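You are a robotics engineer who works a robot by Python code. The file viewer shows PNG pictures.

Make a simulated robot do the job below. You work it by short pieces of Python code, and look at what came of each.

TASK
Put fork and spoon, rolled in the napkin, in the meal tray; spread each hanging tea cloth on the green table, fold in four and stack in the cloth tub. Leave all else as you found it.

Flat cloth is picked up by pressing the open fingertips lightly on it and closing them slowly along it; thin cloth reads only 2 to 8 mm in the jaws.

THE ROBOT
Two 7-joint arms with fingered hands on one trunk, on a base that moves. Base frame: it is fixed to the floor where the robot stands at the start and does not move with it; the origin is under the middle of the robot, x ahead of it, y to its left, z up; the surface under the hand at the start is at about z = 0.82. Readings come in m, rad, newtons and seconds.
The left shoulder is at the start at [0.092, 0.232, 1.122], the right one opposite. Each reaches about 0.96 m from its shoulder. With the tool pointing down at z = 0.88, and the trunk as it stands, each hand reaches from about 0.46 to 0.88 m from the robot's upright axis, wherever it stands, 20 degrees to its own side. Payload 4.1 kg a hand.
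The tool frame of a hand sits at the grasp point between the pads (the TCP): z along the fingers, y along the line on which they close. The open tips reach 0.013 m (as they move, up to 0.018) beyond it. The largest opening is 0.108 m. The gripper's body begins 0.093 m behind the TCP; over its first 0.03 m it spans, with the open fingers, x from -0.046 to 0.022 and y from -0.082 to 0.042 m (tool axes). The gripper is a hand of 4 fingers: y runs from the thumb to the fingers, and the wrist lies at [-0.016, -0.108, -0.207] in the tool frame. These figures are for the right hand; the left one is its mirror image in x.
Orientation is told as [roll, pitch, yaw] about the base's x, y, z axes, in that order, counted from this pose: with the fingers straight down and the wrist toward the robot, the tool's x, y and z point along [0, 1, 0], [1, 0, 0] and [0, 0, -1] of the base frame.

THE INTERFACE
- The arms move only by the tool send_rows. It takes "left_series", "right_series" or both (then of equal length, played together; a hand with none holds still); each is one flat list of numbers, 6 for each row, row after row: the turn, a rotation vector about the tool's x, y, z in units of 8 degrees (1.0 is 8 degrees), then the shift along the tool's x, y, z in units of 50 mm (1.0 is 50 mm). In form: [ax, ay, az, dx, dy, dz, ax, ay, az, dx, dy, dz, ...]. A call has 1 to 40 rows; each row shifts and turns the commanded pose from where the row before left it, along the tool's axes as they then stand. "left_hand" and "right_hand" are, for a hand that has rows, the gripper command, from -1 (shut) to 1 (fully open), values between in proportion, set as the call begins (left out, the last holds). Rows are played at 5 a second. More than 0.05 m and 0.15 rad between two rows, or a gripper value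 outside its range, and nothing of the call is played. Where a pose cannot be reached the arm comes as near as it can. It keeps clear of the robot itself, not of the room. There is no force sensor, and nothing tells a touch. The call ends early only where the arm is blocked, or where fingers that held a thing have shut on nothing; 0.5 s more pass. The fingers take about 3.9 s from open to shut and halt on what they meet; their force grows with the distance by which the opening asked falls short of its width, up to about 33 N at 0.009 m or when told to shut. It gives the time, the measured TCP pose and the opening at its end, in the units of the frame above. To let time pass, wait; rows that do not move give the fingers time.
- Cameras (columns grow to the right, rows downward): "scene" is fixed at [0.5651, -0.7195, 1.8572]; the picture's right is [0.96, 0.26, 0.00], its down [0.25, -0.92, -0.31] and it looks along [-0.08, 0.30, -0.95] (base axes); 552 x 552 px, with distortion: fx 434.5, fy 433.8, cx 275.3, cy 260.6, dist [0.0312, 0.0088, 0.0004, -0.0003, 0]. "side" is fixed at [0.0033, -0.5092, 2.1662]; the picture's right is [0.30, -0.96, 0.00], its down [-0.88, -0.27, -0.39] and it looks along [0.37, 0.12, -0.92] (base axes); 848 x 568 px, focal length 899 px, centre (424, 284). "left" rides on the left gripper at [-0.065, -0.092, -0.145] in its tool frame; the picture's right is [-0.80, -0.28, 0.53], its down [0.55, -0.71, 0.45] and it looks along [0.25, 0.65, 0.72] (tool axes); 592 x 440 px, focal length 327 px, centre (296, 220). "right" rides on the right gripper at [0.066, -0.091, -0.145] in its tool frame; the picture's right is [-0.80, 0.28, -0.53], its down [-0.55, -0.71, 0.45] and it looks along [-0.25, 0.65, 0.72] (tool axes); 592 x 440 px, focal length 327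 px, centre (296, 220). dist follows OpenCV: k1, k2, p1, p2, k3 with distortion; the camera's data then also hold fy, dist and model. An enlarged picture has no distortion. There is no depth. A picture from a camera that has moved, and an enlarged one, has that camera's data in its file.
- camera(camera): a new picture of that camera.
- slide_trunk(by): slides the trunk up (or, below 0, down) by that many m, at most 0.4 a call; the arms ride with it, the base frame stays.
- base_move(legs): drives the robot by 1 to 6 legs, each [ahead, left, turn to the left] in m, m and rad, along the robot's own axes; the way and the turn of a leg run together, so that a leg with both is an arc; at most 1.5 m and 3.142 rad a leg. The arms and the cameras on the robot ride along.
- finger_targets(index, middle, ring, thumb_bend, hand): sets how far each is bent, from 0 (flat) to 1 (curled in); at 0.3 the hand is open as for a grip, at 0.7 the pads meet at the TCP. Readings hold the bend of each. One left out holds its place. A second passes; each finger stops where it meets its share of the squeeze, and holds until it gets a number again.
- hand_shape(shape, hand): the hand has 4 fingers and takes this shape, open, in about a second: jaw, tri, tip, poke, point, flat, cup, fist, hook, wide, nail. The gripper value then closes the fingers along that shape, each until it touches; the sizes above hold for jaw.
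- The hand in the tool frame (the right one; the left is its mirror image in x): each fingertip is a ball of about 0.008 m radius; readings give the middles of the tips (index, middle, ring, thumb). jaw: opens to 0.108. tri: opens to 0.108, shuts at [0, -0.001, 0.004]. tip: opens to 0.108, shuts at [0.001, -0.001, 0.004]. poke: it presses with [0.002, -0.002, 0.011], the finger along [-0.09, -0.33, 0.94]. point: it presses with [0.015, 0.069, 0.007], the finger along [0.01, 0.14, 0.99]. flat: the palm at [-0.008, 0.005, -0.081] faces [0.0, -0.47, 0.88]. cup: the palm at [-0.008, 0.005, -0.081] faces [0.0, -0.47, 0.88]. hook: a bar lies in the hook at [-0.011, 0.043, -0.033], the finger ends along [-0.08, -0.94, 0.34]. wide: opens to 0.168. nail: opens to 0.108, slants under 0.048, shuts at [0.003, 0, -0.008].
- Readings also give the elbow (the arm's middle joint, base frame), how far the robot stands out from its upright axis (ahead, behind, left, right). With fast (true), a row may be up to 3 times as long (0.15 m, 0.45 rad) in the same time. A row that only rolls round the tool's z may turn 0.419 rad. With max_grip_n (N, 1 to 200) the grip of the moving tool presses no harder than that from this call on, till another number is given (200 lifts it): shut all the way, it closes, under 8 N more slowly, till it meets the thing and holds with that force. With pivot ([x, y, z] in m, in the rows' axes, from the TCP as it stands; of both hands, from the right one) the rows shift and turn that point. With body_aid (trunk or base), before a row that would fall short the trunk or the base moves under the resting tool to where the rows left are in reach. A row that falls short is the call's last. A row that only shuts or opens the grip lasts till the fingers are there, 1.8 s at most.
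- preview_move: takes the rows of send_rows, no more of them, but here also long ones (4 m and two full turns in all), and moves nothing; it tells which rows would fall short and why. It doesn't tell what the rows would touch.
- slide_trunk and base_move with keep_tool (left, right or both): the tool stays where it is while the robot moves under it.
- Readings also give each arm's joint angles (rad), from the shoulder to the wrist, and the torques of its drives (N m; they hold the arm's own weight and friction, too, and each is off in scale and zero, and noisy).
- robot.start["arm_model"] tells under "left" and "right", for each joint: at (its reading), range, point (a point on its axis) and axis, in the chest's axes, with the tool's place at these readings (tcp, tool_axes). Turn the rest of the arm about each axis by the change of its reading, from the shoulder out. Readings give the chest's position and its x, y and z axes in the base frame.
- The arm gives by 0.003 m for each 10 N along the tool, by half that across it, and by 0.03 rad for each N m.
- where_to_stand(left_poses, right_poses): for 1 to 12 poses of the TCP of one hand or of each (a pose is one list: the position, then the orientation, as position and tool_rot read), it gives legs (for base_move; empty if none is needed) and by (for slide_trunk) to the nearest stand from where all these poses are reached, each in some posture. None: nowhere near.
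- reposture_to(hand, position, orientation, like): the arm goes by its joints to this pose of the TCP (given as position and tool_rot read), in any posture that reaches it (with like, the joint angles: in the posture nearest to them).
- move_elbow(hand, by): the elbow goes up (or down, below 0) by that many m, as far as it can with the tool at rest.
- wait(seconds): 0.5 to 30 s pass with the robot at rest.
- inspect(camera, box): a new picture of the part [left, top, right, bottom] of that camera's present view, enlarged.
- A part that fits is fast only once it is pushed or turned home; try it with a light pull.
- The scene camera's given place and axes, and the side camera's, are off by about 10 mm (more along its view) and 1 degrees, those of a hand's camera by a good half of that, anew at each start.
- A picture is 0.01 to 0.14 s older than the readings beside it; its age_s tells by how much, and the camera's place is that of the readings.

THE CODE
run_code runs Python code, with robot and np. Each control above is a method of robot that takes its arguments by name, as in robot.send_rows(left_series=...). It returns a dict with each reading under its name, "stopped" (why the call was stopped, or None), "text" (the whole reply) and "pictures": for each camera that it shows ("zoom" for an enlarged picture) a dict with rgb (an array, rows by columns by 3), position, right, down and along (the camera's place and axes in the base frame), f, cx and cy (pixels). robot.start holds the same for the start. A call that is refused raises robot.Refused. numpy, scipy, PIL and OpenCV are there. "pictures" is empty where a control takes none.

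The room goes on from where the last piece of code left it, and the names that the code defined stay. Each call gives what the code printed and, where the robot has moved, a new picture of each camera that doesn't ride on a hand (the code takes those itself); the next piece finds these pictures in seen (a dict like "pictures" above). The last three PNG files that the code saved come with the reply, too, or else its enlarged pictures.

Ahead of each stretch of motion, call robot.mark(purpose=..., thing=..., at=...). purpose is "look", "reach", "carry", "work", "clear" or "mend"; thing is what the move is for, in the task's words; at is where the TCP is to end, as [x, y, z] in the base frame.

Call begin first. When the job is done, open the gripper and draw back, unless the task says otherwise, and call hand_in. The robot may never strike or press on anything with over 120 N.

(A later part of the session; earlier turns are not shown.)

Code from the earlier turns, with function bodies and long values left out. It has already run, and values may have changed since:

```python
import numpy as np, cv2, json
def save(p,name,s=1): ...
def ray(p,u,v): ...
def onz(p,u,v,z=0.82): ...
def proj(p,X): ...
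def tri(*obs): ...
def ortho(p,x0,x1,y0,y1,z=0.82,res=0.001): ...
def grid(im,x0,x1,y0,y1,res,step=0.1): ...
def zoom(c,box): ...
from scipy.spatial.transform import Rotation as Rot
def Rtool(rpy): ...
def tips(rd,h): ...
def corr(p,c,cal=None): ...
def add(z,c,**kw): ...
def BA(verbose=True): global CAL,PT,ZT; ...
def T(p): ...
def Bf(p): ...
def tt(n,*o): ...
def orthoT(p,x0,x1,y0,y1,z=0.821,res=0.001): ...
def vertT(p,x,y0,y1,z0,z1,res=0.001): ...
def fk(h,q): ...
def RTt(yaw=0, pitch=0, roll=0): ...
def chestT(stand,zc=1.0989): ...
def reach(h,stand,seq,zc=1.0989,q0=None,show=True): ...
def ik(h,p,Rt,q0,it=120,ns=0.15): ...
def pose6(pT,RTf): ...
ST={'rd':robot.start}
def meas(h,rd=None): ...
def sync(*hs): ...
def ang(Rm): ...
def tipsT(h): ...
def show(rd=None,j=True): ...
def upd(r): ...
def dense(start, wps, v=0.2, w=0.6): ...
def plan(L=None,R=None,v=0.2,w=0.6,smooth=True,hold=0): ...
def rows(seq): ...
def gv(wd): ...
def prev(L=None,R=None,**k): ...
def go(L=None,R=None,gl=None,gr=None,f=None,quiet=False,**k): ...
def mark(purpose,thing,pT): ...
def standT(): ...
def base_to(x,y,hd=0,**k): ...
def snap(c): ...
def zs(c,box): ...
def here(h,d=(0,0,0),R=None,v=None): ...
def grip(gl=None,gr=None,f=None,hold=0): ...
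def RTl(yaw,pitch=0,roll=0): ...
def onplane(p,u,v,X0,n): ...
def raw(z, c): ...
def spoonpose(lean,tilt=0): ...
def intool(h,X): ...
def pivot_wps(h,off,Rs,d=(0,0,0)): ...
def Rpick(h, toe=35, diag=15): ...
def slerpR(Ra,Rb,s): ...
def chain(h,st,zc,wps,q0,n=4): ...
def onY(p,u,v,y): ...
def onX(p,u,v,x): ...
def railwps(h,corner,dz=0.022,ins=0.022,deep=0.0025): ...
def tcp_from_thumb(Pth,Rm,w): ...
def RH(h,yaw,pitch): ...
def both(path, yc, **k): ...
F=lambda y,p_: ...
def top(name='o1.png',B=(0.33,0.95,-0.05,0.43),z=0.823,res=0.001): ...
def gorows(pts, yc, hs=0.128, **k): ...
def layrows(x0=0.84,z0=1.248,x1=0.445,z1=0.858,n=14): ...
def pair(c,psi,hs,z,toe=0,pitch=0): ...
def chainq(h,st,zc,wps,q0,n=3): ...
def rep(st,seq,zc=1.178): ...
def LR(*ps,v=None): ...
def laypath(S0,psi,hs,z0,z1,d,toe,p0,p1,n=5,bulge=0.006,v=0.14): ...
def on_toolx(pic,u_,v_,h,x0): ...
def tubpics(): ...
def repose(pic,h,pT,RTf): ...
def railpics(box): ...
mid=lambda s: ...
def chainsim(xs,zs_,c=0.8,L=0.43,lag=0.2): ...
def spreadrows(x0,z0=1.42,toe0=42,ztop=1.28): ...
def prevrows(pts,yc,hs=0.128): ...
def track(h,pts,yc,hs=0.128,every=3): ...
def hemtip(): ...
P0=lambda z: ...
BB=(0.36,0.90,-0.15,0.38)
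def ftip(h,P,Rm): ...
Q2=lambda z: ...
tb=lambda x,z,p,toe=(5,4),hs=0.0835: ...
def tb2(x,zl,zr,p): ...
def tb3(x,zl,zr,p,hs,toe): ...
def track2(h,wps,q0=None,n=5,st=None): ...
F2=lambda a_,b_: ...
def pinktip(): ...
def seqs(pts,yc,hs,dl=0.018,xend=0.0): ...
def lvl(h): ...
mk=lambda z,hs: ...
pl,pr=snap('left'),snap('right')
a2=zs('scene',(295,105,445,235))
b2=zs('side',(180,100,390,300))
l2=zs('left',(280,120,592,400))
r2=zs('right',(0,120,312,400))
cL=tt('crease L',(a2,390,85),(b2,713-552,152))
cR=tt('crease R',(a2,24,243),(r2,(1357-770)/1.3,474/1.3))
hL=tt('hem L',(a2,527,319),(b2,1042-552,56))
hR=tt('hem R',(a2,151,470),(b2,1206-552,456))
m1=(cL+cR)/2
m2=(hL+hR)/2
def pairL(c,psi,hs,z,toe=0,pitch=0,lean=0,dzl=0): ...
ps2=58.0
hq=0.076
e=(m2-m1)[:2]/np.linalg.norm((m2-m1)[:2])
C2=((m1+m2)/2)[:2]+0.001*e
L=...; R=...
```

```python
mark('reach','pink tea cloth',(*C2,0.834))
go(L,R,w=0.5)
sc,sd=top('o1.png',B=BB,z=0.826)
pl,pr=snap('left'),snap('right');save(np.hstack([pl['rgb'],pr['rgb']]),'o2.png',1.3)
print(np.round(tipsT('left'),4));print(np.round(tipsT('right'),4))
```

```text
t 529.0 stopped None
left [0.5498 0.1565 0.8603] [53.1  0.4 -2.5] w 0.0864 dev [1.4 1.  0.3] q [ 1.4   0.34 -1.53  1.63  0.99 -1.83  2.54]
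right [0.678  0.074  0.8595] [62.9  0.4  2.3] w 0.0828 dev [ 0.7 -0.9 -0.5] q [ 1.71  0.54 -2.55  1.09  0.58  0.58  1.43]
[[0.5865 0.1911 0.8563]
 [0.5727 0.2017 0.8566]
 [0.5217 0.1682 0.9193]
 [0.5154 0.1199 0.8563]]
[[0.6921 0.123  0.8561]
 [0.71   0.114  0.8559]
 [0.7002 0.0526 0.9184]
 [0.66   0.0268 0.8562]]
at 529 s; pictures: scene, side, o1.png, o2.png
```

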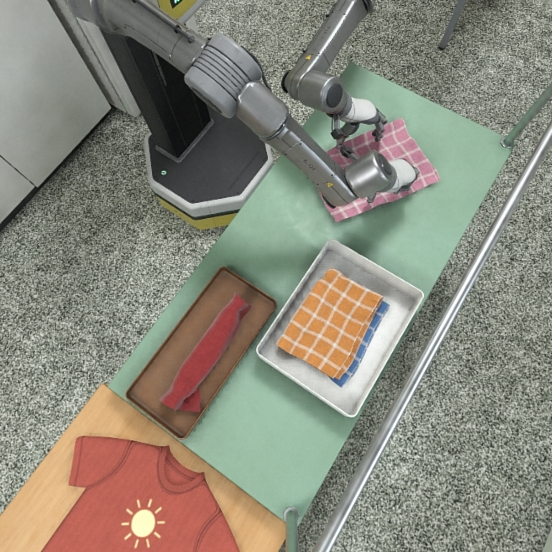

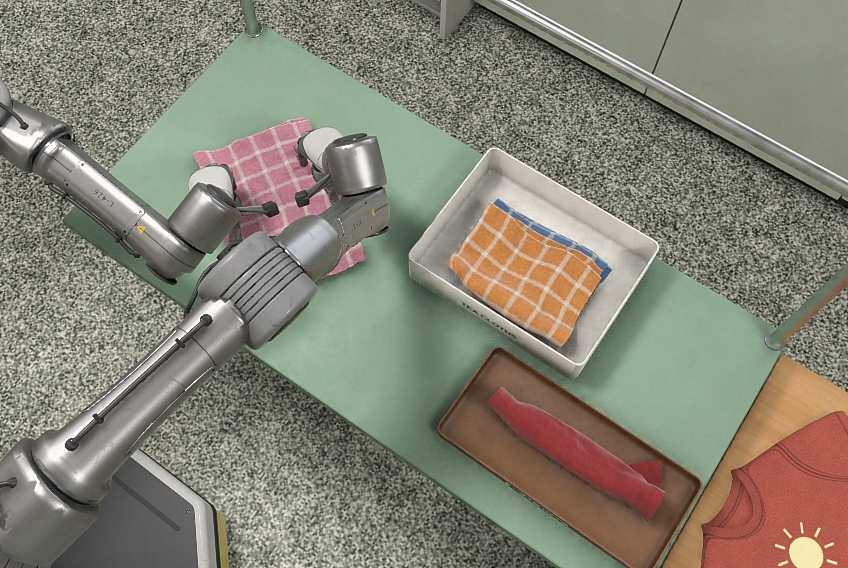

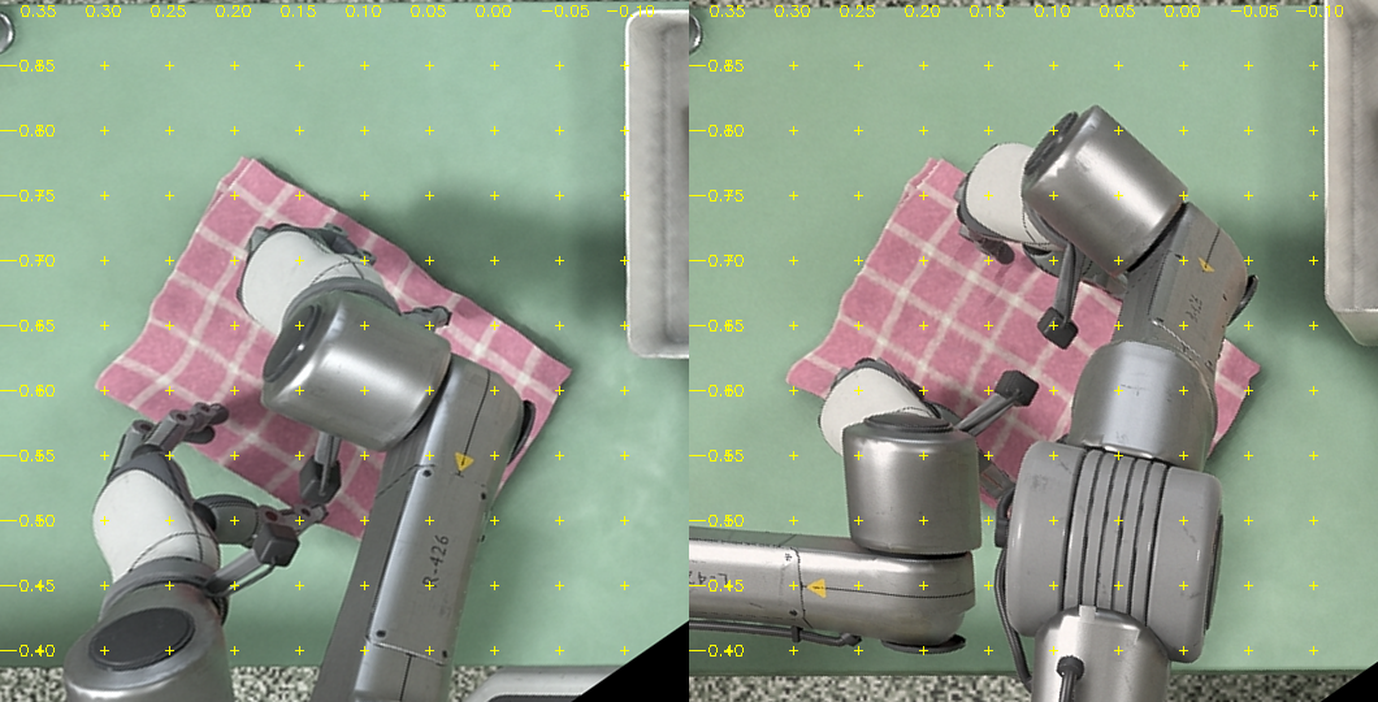

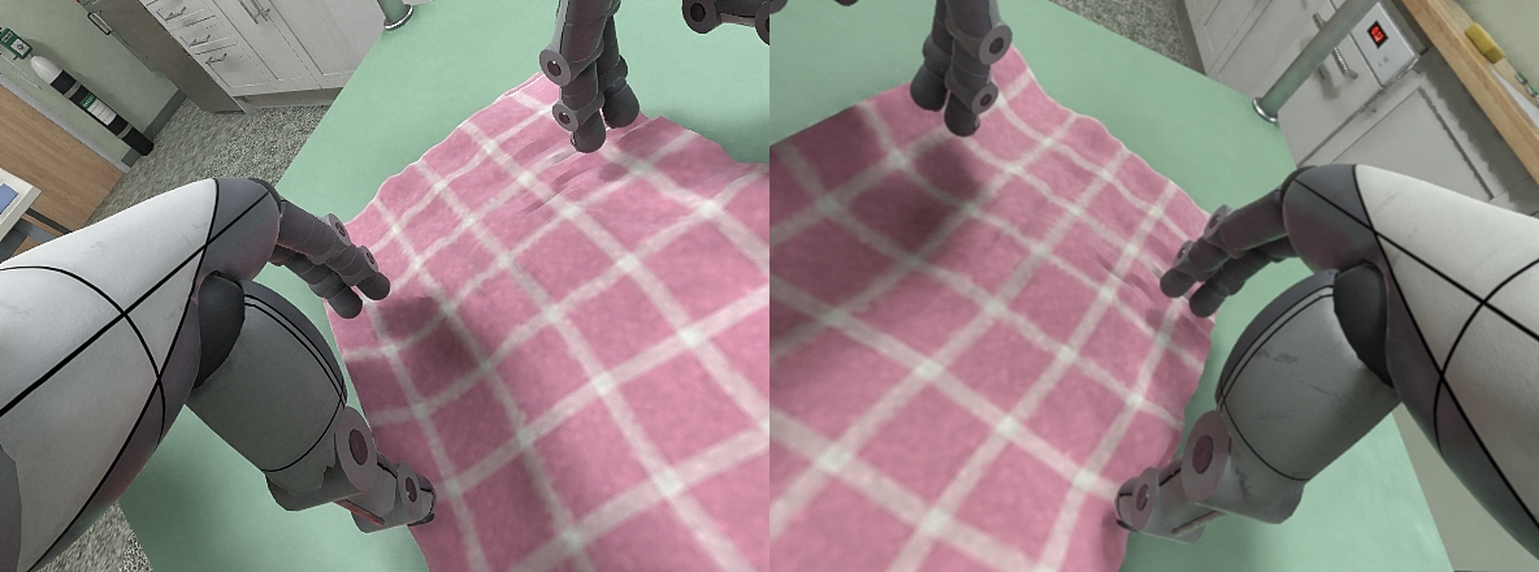

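```python
sync()
L,R=LR(pairL(C2,ps2,hq,0.8332,5,0.5,2.5,dzl=0.0006),v=[0.05]);go(L,R,hold=1,quiet=True)
print(np.round(tipsT('left'),4));print(np.round(tipsT('right'),4))
mark('work','pink tea cloth',(*C2,0.875))
grip(0.05,0.05,f=15,hold=1)
pl,pr=snap('left'),snap('right');save(np.hstack([pl['rgb'],pr['rgb']]),'o2.png',1.3)
sc,sd=top('o1.png',B=BB,z=0.826)
```

```text
[[0.5848 0.1894 0.8306]
 [0.571  0.2    0.8309]
 [0.5199 0.1665 0.8936]
 [0.5136 0.1183 0.8306]]
[[0.692  0.1239 0.8314]
 [0.7099 0.115  0.8312]
 [0.6997 0.0535 0.8936]
 [0.6597 0.0278 0.8312]]
t 532.2 stopped None
left [0.5483 0.155  0.8345] [53.1  0.4 -2.5] w 0.0324 dev [-0.1 -0.5  0.7] q [ 1.37  0.31 -1.56  1.6   0.96 -1.81  2.55]
right [0.6772 0.0752 0.8341] [62.9  0.4  2.2] w 0.0324 dev [-0.2  0.3  0.9] q [ 1.64  0.54 -2.47  1.04  0.46  0.56  1.48]
at 532 s; pictures: scene, side, o2.png, o1.png
```

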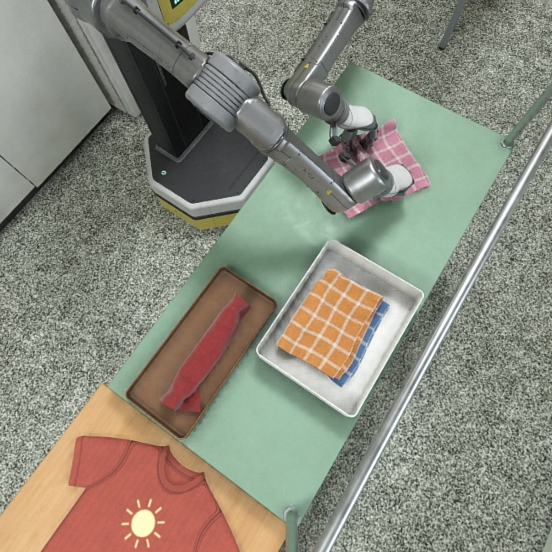

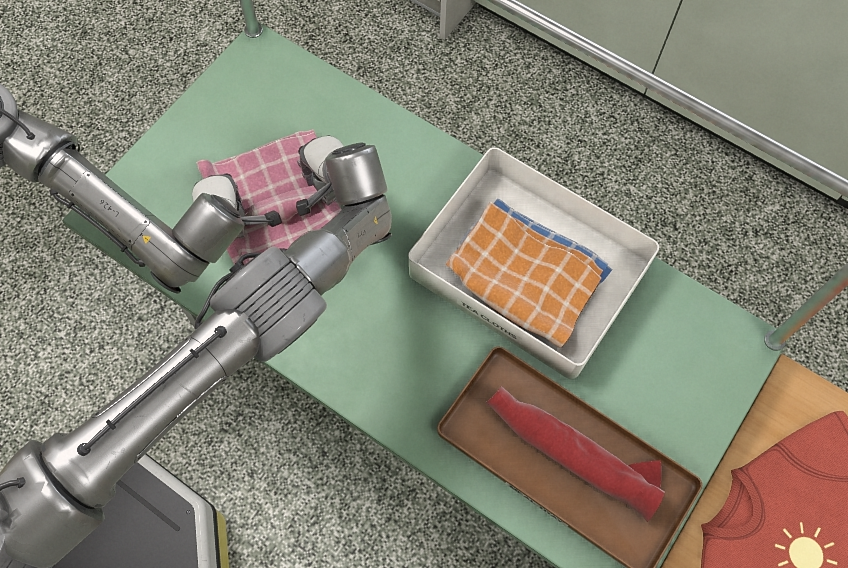

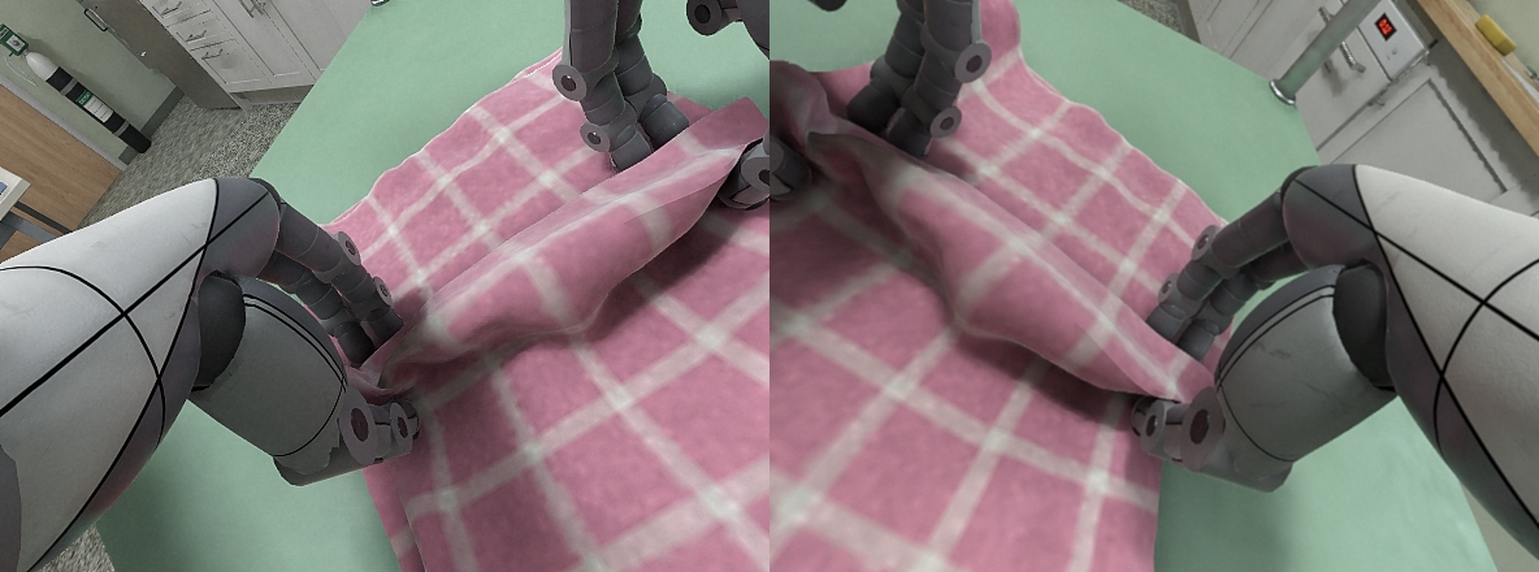

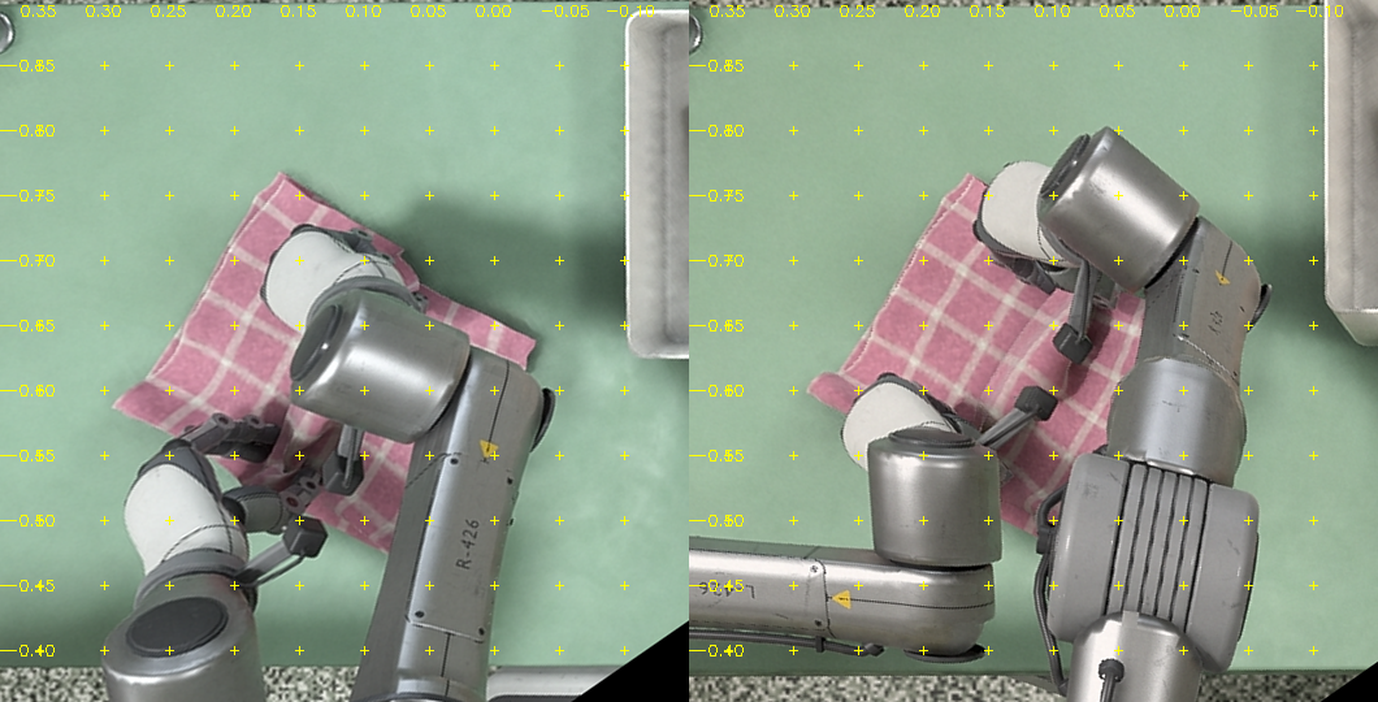

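```python
grip(0,0,f=15,hold=2)
L,R=LR(pairL(C2,ps2,hq,0.878,5,0.5,2.5),v=[0.07]);go(L,R)
pl,pr=snap('left'),snap('right');save(np.hstack([pl['rgb'],pr['rgb']]),'o2.png',1.3)
sc,sd=top('o1.png',B=BB,z=0.826)
```

```text
t 533.5 stopped None
left [0.5486 0.1549 0.8357] [53.1  0.5 -2.6] w 0.0142 dev [ 0.1 -0.6  1.9] q [ 1.37  0.32 -1.56  1.6   0.96 -1.81  2.54]
right [0.6769 0.0751 0.834 ] [62.9  0.4  2.2] w 0.0134 dev [-0.4  0.2  0.8] q [ 1.64  0.54 -2.47  1.04  0.46  0.56  1.48]
t 535.7 stopped None
left [0.5476 0.155  0.8778] [53.1  0.4 -2.5] w 0.0053 dev [-0.9 -0.5 -0.2] q [ 1.41  0.35 -1.5   1.66  1.   -1.87  2.54]
right [0.6766 0.0755 0.8786] [62.9  0.6  2.7] w 0.0089 dev [-0.7  0.6  0.6] q [ 1.69  0.6  -2.41  1.06  0.32  0.59  1.6 ]
at 536 s; pictures: scene, side, o2.png, o1.png
```

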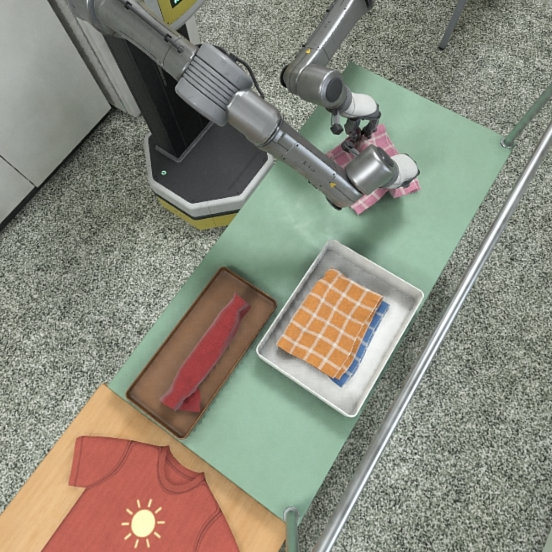

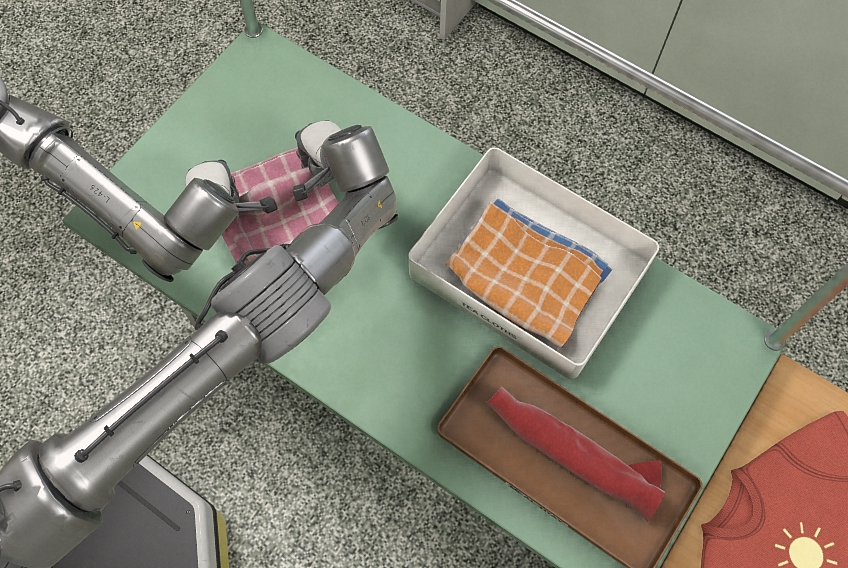

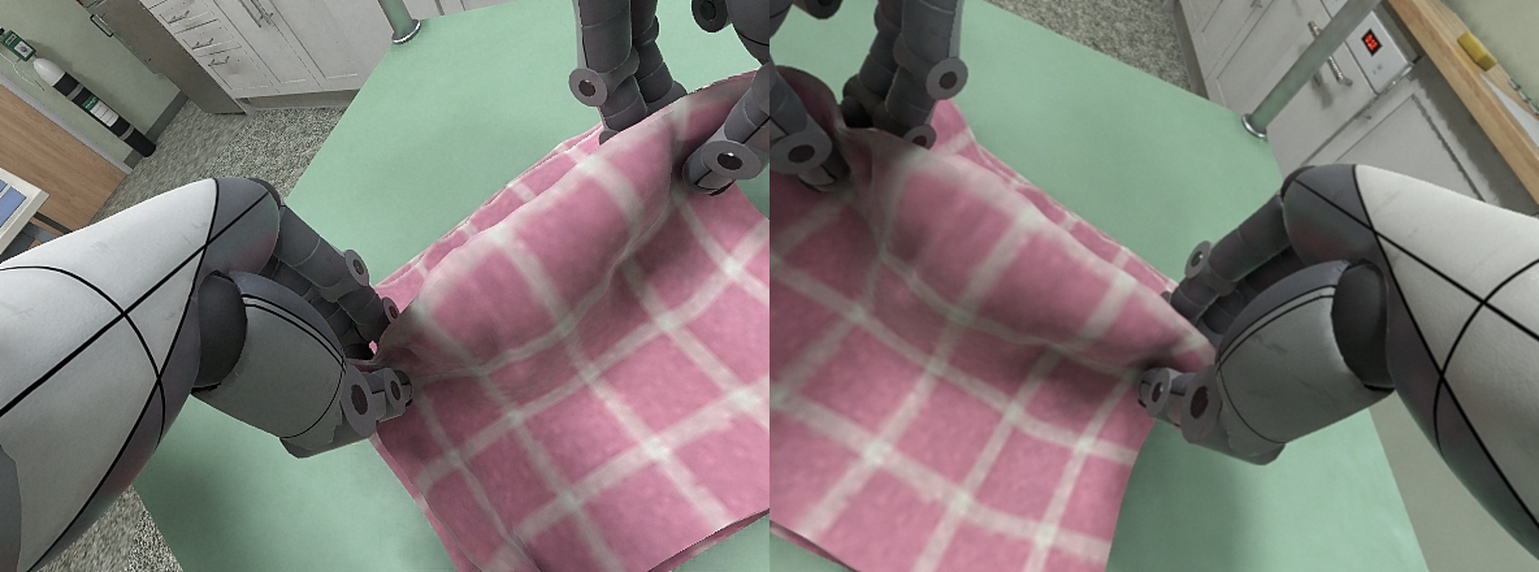

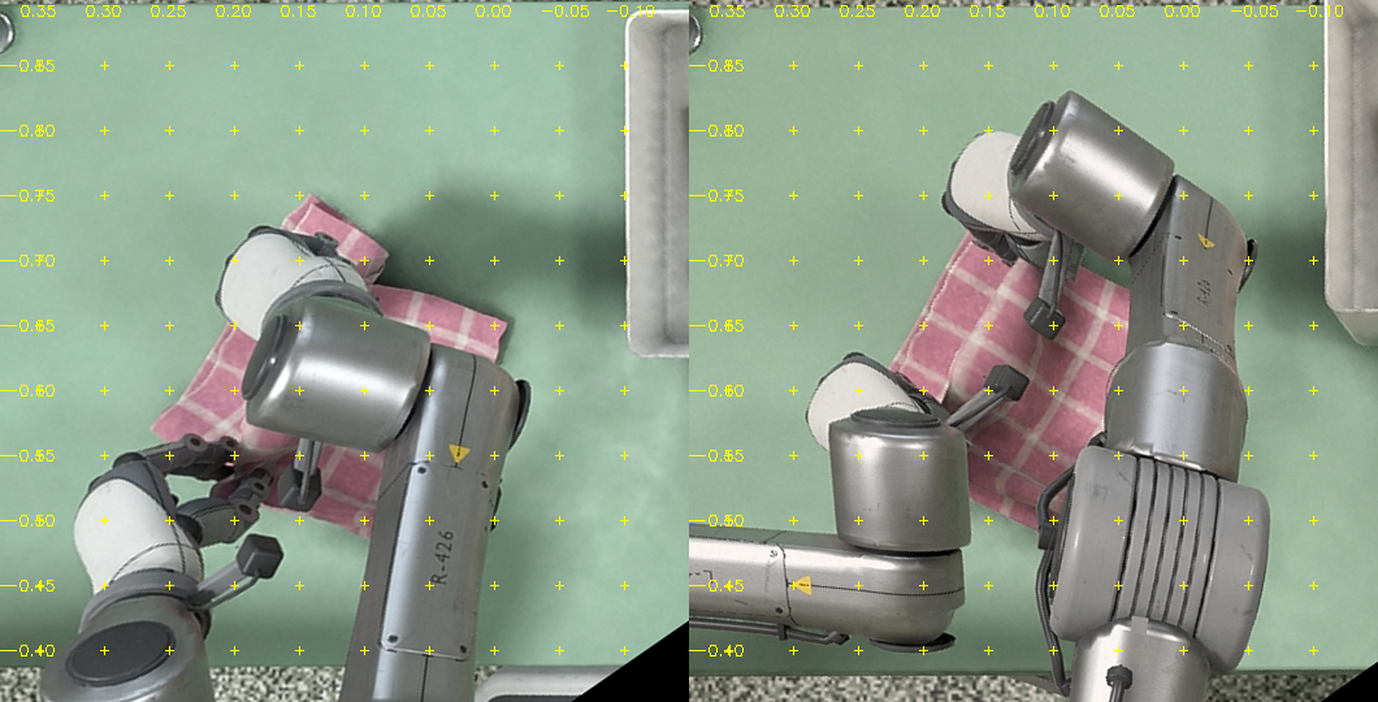

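```python
hq=0.0775
L,R=LR(pairL(C2,ps2-3,hq,0.935,5,1,2.5),pairL((0.622,0.135),38,hq,1.01,5,6,2.5),pairL((0.64,0.163),15,hq,1.05,5,14,2.5),pairL((0.655,0.183),0,hq,1.06,5,20,2.5),v=[.12,.13,.13,.12])
pv=prev(L,R,w=0.45)
if 'every row is in reach' in pv['text']:
    mark('work','pink tea cloth',(0.655,0.183,1.06))
    go(L,R,w=0.45)
    a=zs('scene',(320,20,500,200));b=zs('side',(130,0,400,250));save(np.hstack([a['rgb'],b['rgb'][:552]]),'o1.png')
    pl,pr=snap('left'),snap('right');save(np.hstack([pl['rgb'],pr['rgb']]),'o2.png',1.3)
```

```text
14 rows: every row is in reach
left fingertips at the last pose, as now bent (base frame): [[0.708, 0.028, 1.06], [0.714, 0.045, 1.059], [0.688, 0.08, 1.123], [0.695, 0.042, 1.056]]
right fingertips at the last pose, as now bent (base frame): [[0.668, -0.099, 1.06], [0.663, -0.116, 1.059], [0.621, -0.128, 1.124], [0.648, -0.102, 1.056]]
t 539.8 stopped None
left [0.6531 0.2603 1.061 ] [-5.7 20.2 -2.4] w 0.0024 dev [-1.9 -0.2  1. ] q [ 1.6   0.94 -1.62  1.94  0.57 -1.06  1.7 ]
right [0.6545 0.1077 1.0602] [ 6.1 19.9  2.3] w 0.0007 dev [-0.5  2.2  0.2] q [ 2.1   0.78 -2.33  1.88  0.48 -0.68  2.26]
at 540 s; pictures: scene, side, o1.png, o2.png
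```

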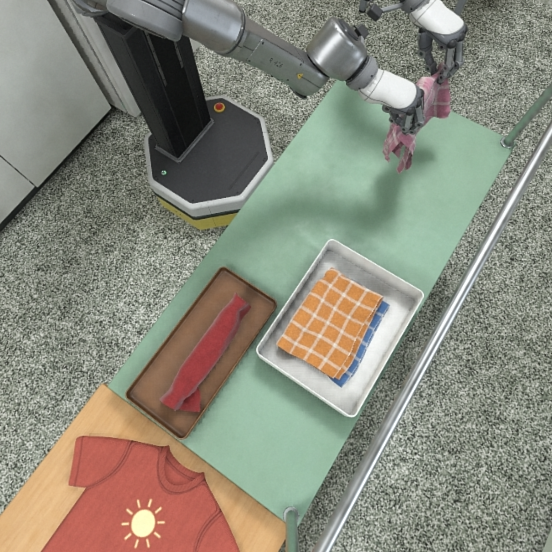

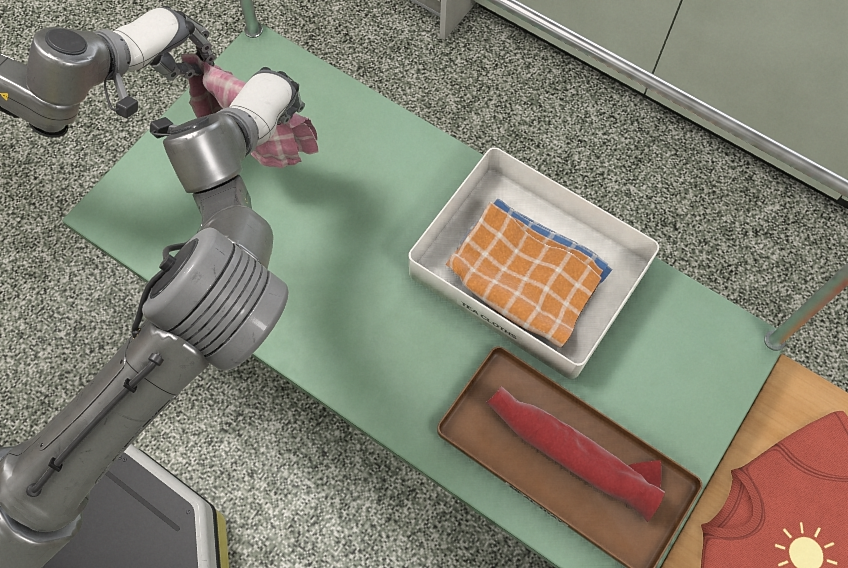

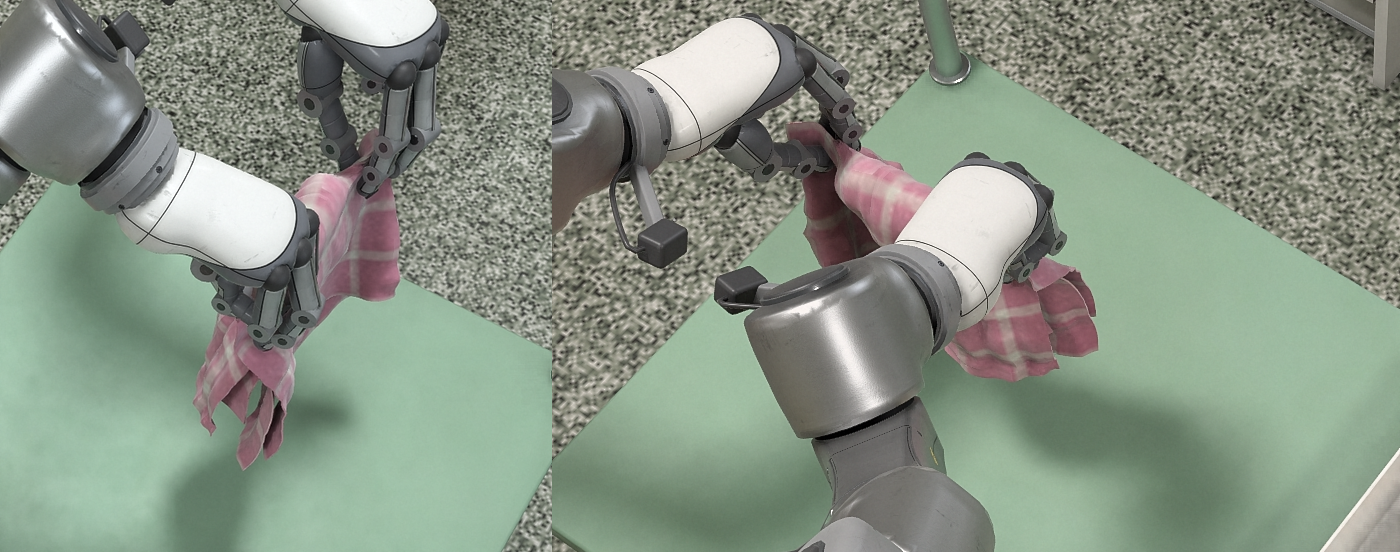

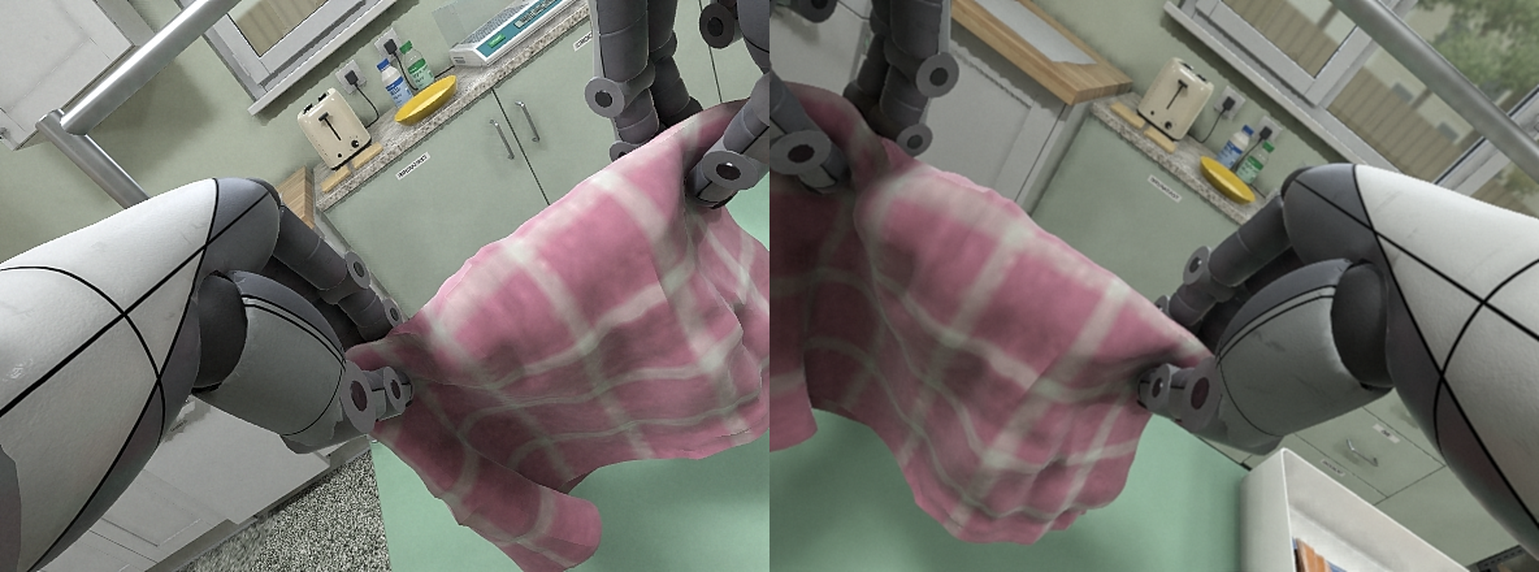

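```python
a=zs('scene',(365,60,480,175));b=zs('side',(170,40,340,180));save(np.hstack([a['rgb'],b['rgb'][:552]]),'o1.png')
pl,pr=snap('left'),snap('right');save(np.hstack([pl['rgb'],pr['rgb']]),'o2.png',1.3)
```

```text
at 540 s; pictures: o1.png, o2.png
```

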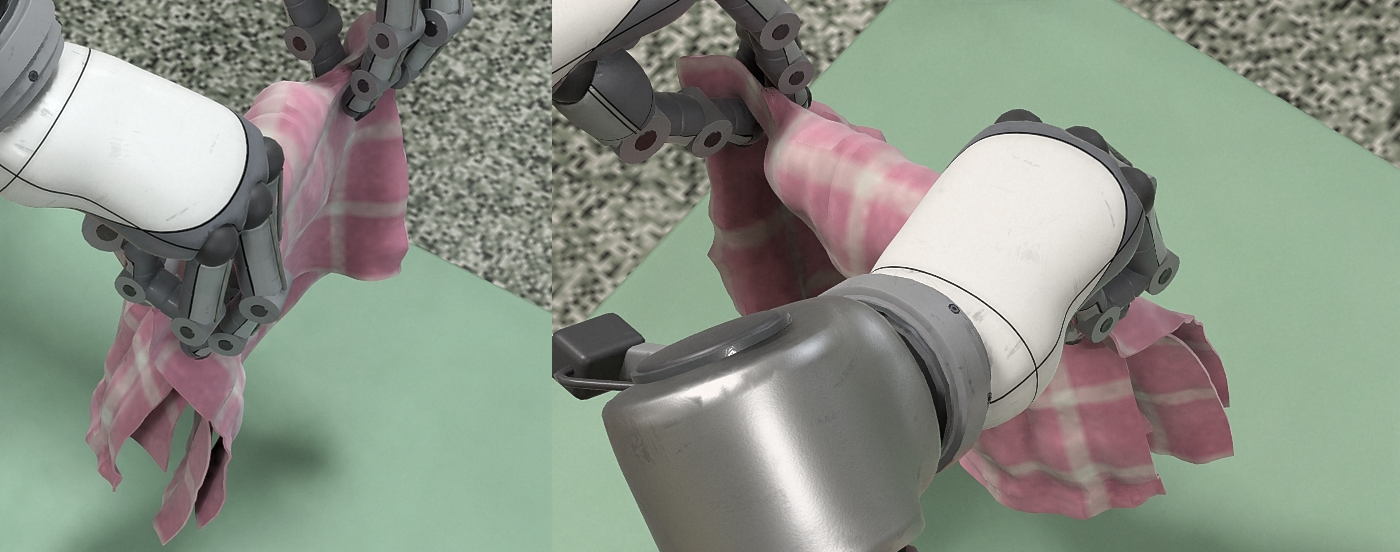

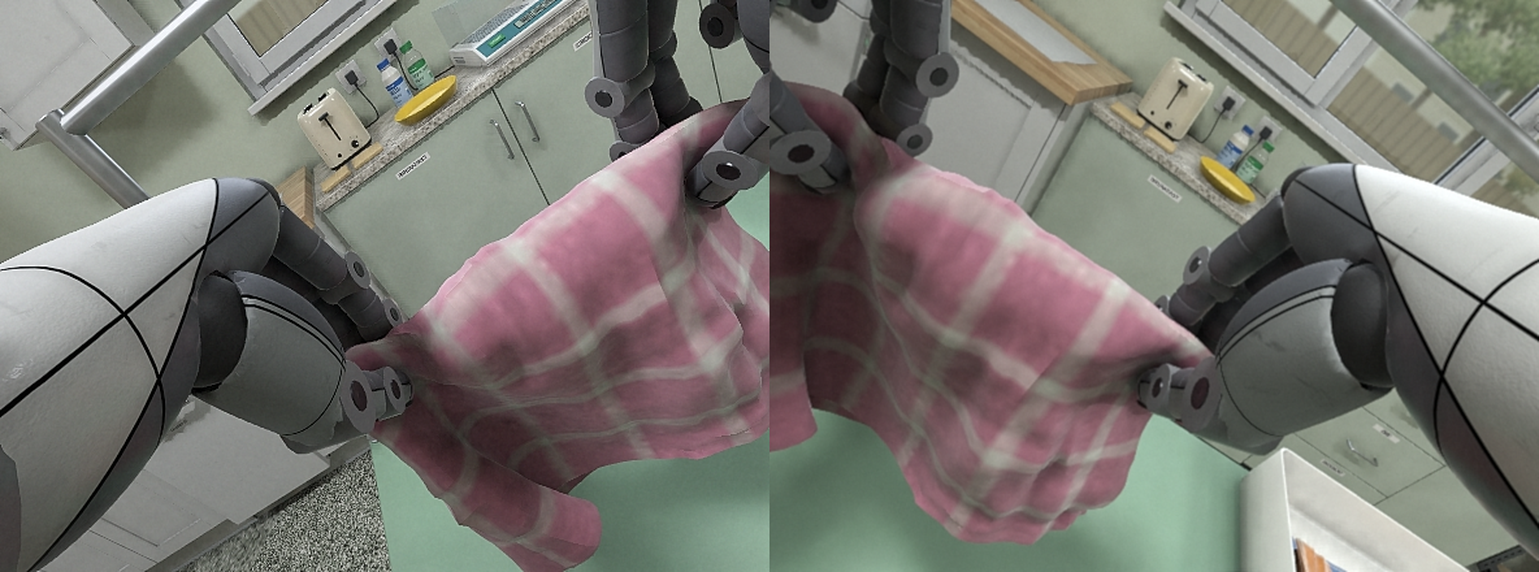

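```python
tt('near L corner',(pl,598/1.3,508/1.3),(pr,(815-770)/1.3,437/1.3))
tt('near R corner outer',(a,114,490),(b,1165-552,493))
tt('far R corner 1',(a,163,544),(b,1233-552,456))
tt('far R corner 2',(a,202,527),(b,1229-552,406))
tt('near hem mid',(pl,600/1.3,466/1.3),(pr,(830-770)/1.3,412/1.3))
for z in (0.93,0.94,0.95,0.96,0.97):
    print(z,'far L',T(onz(a,398,274,z)).round(3),'near L outer',T(onz(pl,540/1.3,571/1.3,z)).round(3),'near hem (right cam)',T(onz(pr,(960-770)/1.3,538/1.3,z)).round(3))
```

```text
near L corner [0.6256 0.2166 0.9398] [0.0003, 0.0003]
near R corner outer [0.6559 0.0856 0.9476] [0.0003, 0.0003]
far R corner 1 [0.6893 0.0797 0.9357] [0.0004, 0.0004]
far R corner 2 [0.7013 0.0898 0.9481] [0.0009, 0.0009]
near hem mid [0.6085 0.205  0.9968] [0.0009, 0.0009]
0.93 far L [0.714 0.288 0.93 ] near L outer [0.617 0.259 0.93 ] near hem (right cam) [0.624 0.134 0.93 ]
0.94 far L [0.715 0.279 0.94 ] near L outer [0.613 0.257 0.94 ] near hem (right cam) [0.619 0.135 0.94 ]
0.95 far L [0.715 0.27  0.95 ] near L outer [0.608 0.255 0.95 ] near hem (right cam) [0.615 0.136 0.95 ]
0.96 far L [0.716 0.262 0.96 ] near L outer [0.604 0.253 0.96 ] near hem (right cam) [0.61  0.137 0.96 ]
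0.97 far L [0.716 0.253 0.97 ] near L outer [0.599 0.251 0.97 ] near hem (right cam) [0.605 0.138 0.97 ]
at 540 s; pictures: none, as the robot has not moved
```

```python
mark('carry','pink tea cloth',(0.722,-0.279,1.06))
base_to(-0.03,-0.282,0)
show()
a,b,pl,pr=tubpics()
```

```text
stand [-0.0305 -0.2829 -0.0492] None
t 543.9 stopped None
left [ 0.719  -0.1961  1.0608] [-5.3 20.2 -2.4] w 0.0024 dev [0. 0. 0.] q [ 1.6   0.94 -1.62  1.93  0.57 -1.06  1.7 ]
right [ 0.7211 -0.3487  1.0605] [ 6.  19.9  2.2] w 0.0007 dev [0. 0. 0.] q [ 2.1   0.77 -2.33  1.88  0.49 -0.69  2.26]
at 544 s; pictures: scene, side, o1.png, o2.png
```

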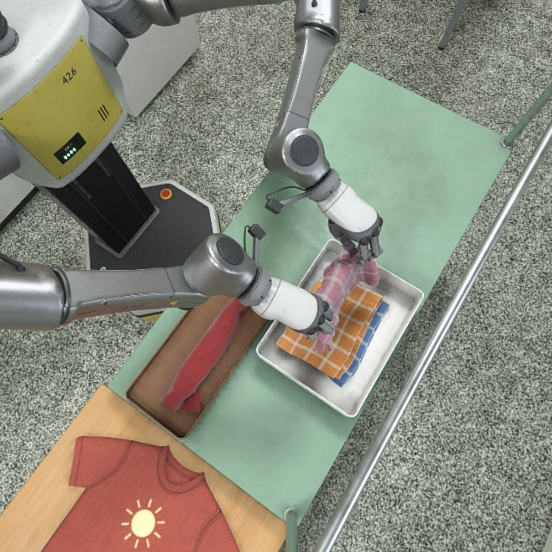

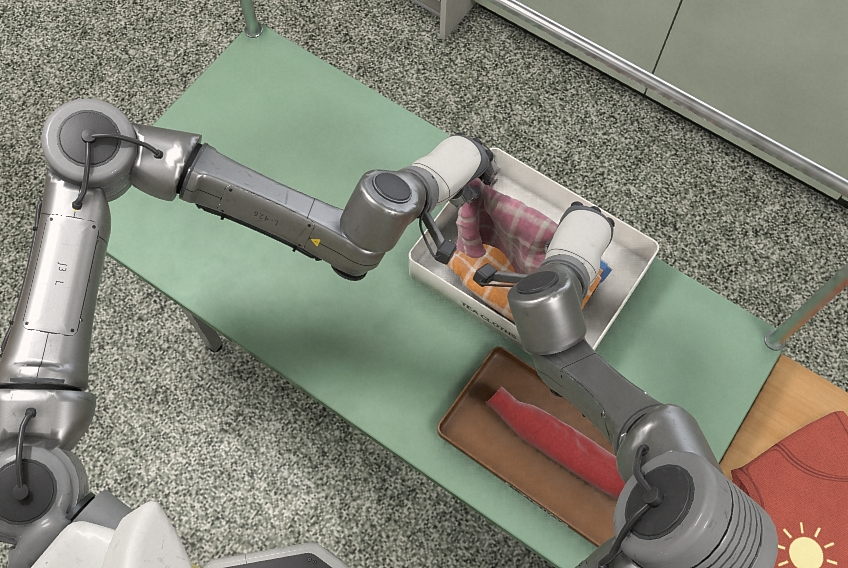

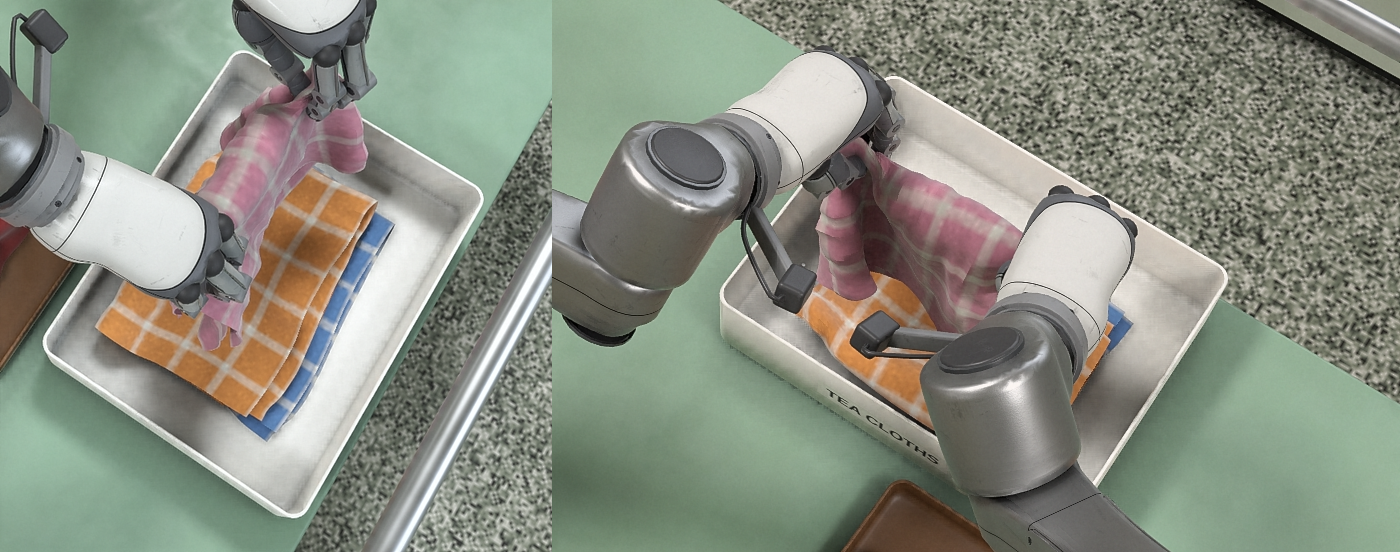

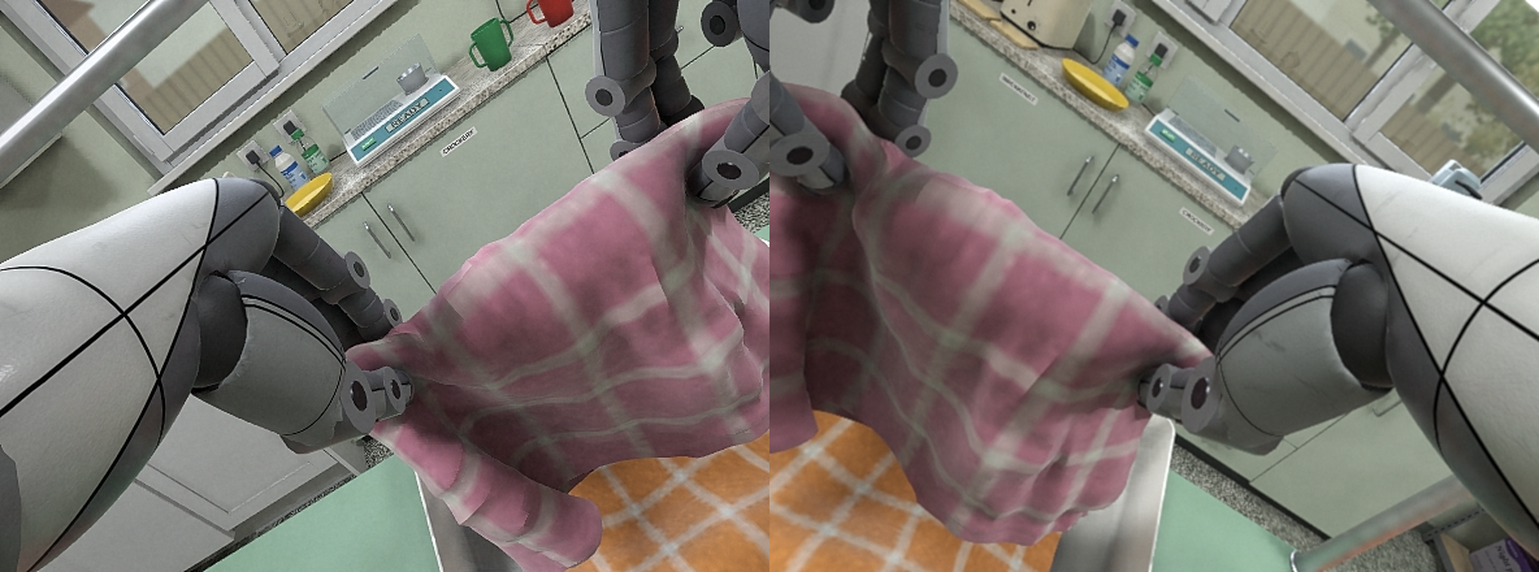

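```python
def tq(x,y,zl,zr,p,toe=(6,5),hs=0.0775,lean=2.5):
    return pairL((x,y),0,hs,zr,toe,p,lean,dzl=zl-zr)
L,R=LR(tq(0.775,-0.274,1.035,1.035,34),tq(0.815,-0.276,1.007,1.005,46),tq(0.843,-0.277,0.992,0.987,50),v=[.13,.12,.09])
pv=prev(L,R,w=0.4)
if 'every row is in reach' in pv['text']:
    mark('carry','pink tea cloth',(0.712,-0.297,0.88))
    go(L,R,w=0.4)
    a,b,pl,pr=tubpics()
```

```text
8 rows: every row is in reach
left fingertips at the last pose, as now bent (base frame): [[0.742, -0.468, 0.996], [0.747, -0.452, 0.995], [0.698, -0.405, 1.032], [0.733, -0.455, 0.985]]
right fingertips at the last pose, as now bent (base frame): [[0.699, -0.596, 0.991], [0.692, -0.614, 0.988], [0.626, -0.619, 1.029], [0.685, -0.601, 0.98]]
t 546.2 stopped None
left [ 0.8431 -0.2001  0.9914] [-7.8 49.7 -1.4] w 0.0017 dev [ 0.1 -0.6 -0.6] q [ 1.24  0.7  -1.53  1.36 -0.4  -0.84  2.09]
right [ 0.8438 -0.3546  0.9863] [ 6.8 49.8  1.6] w 0.0005 dev [ 0.8 -0.1 -0.7] q [ 1.57  0.65 -2.08  1.36 -0.27 -0.95  2.51]
at 547 s; pictures: scene, side, o1.png, o2.png
```

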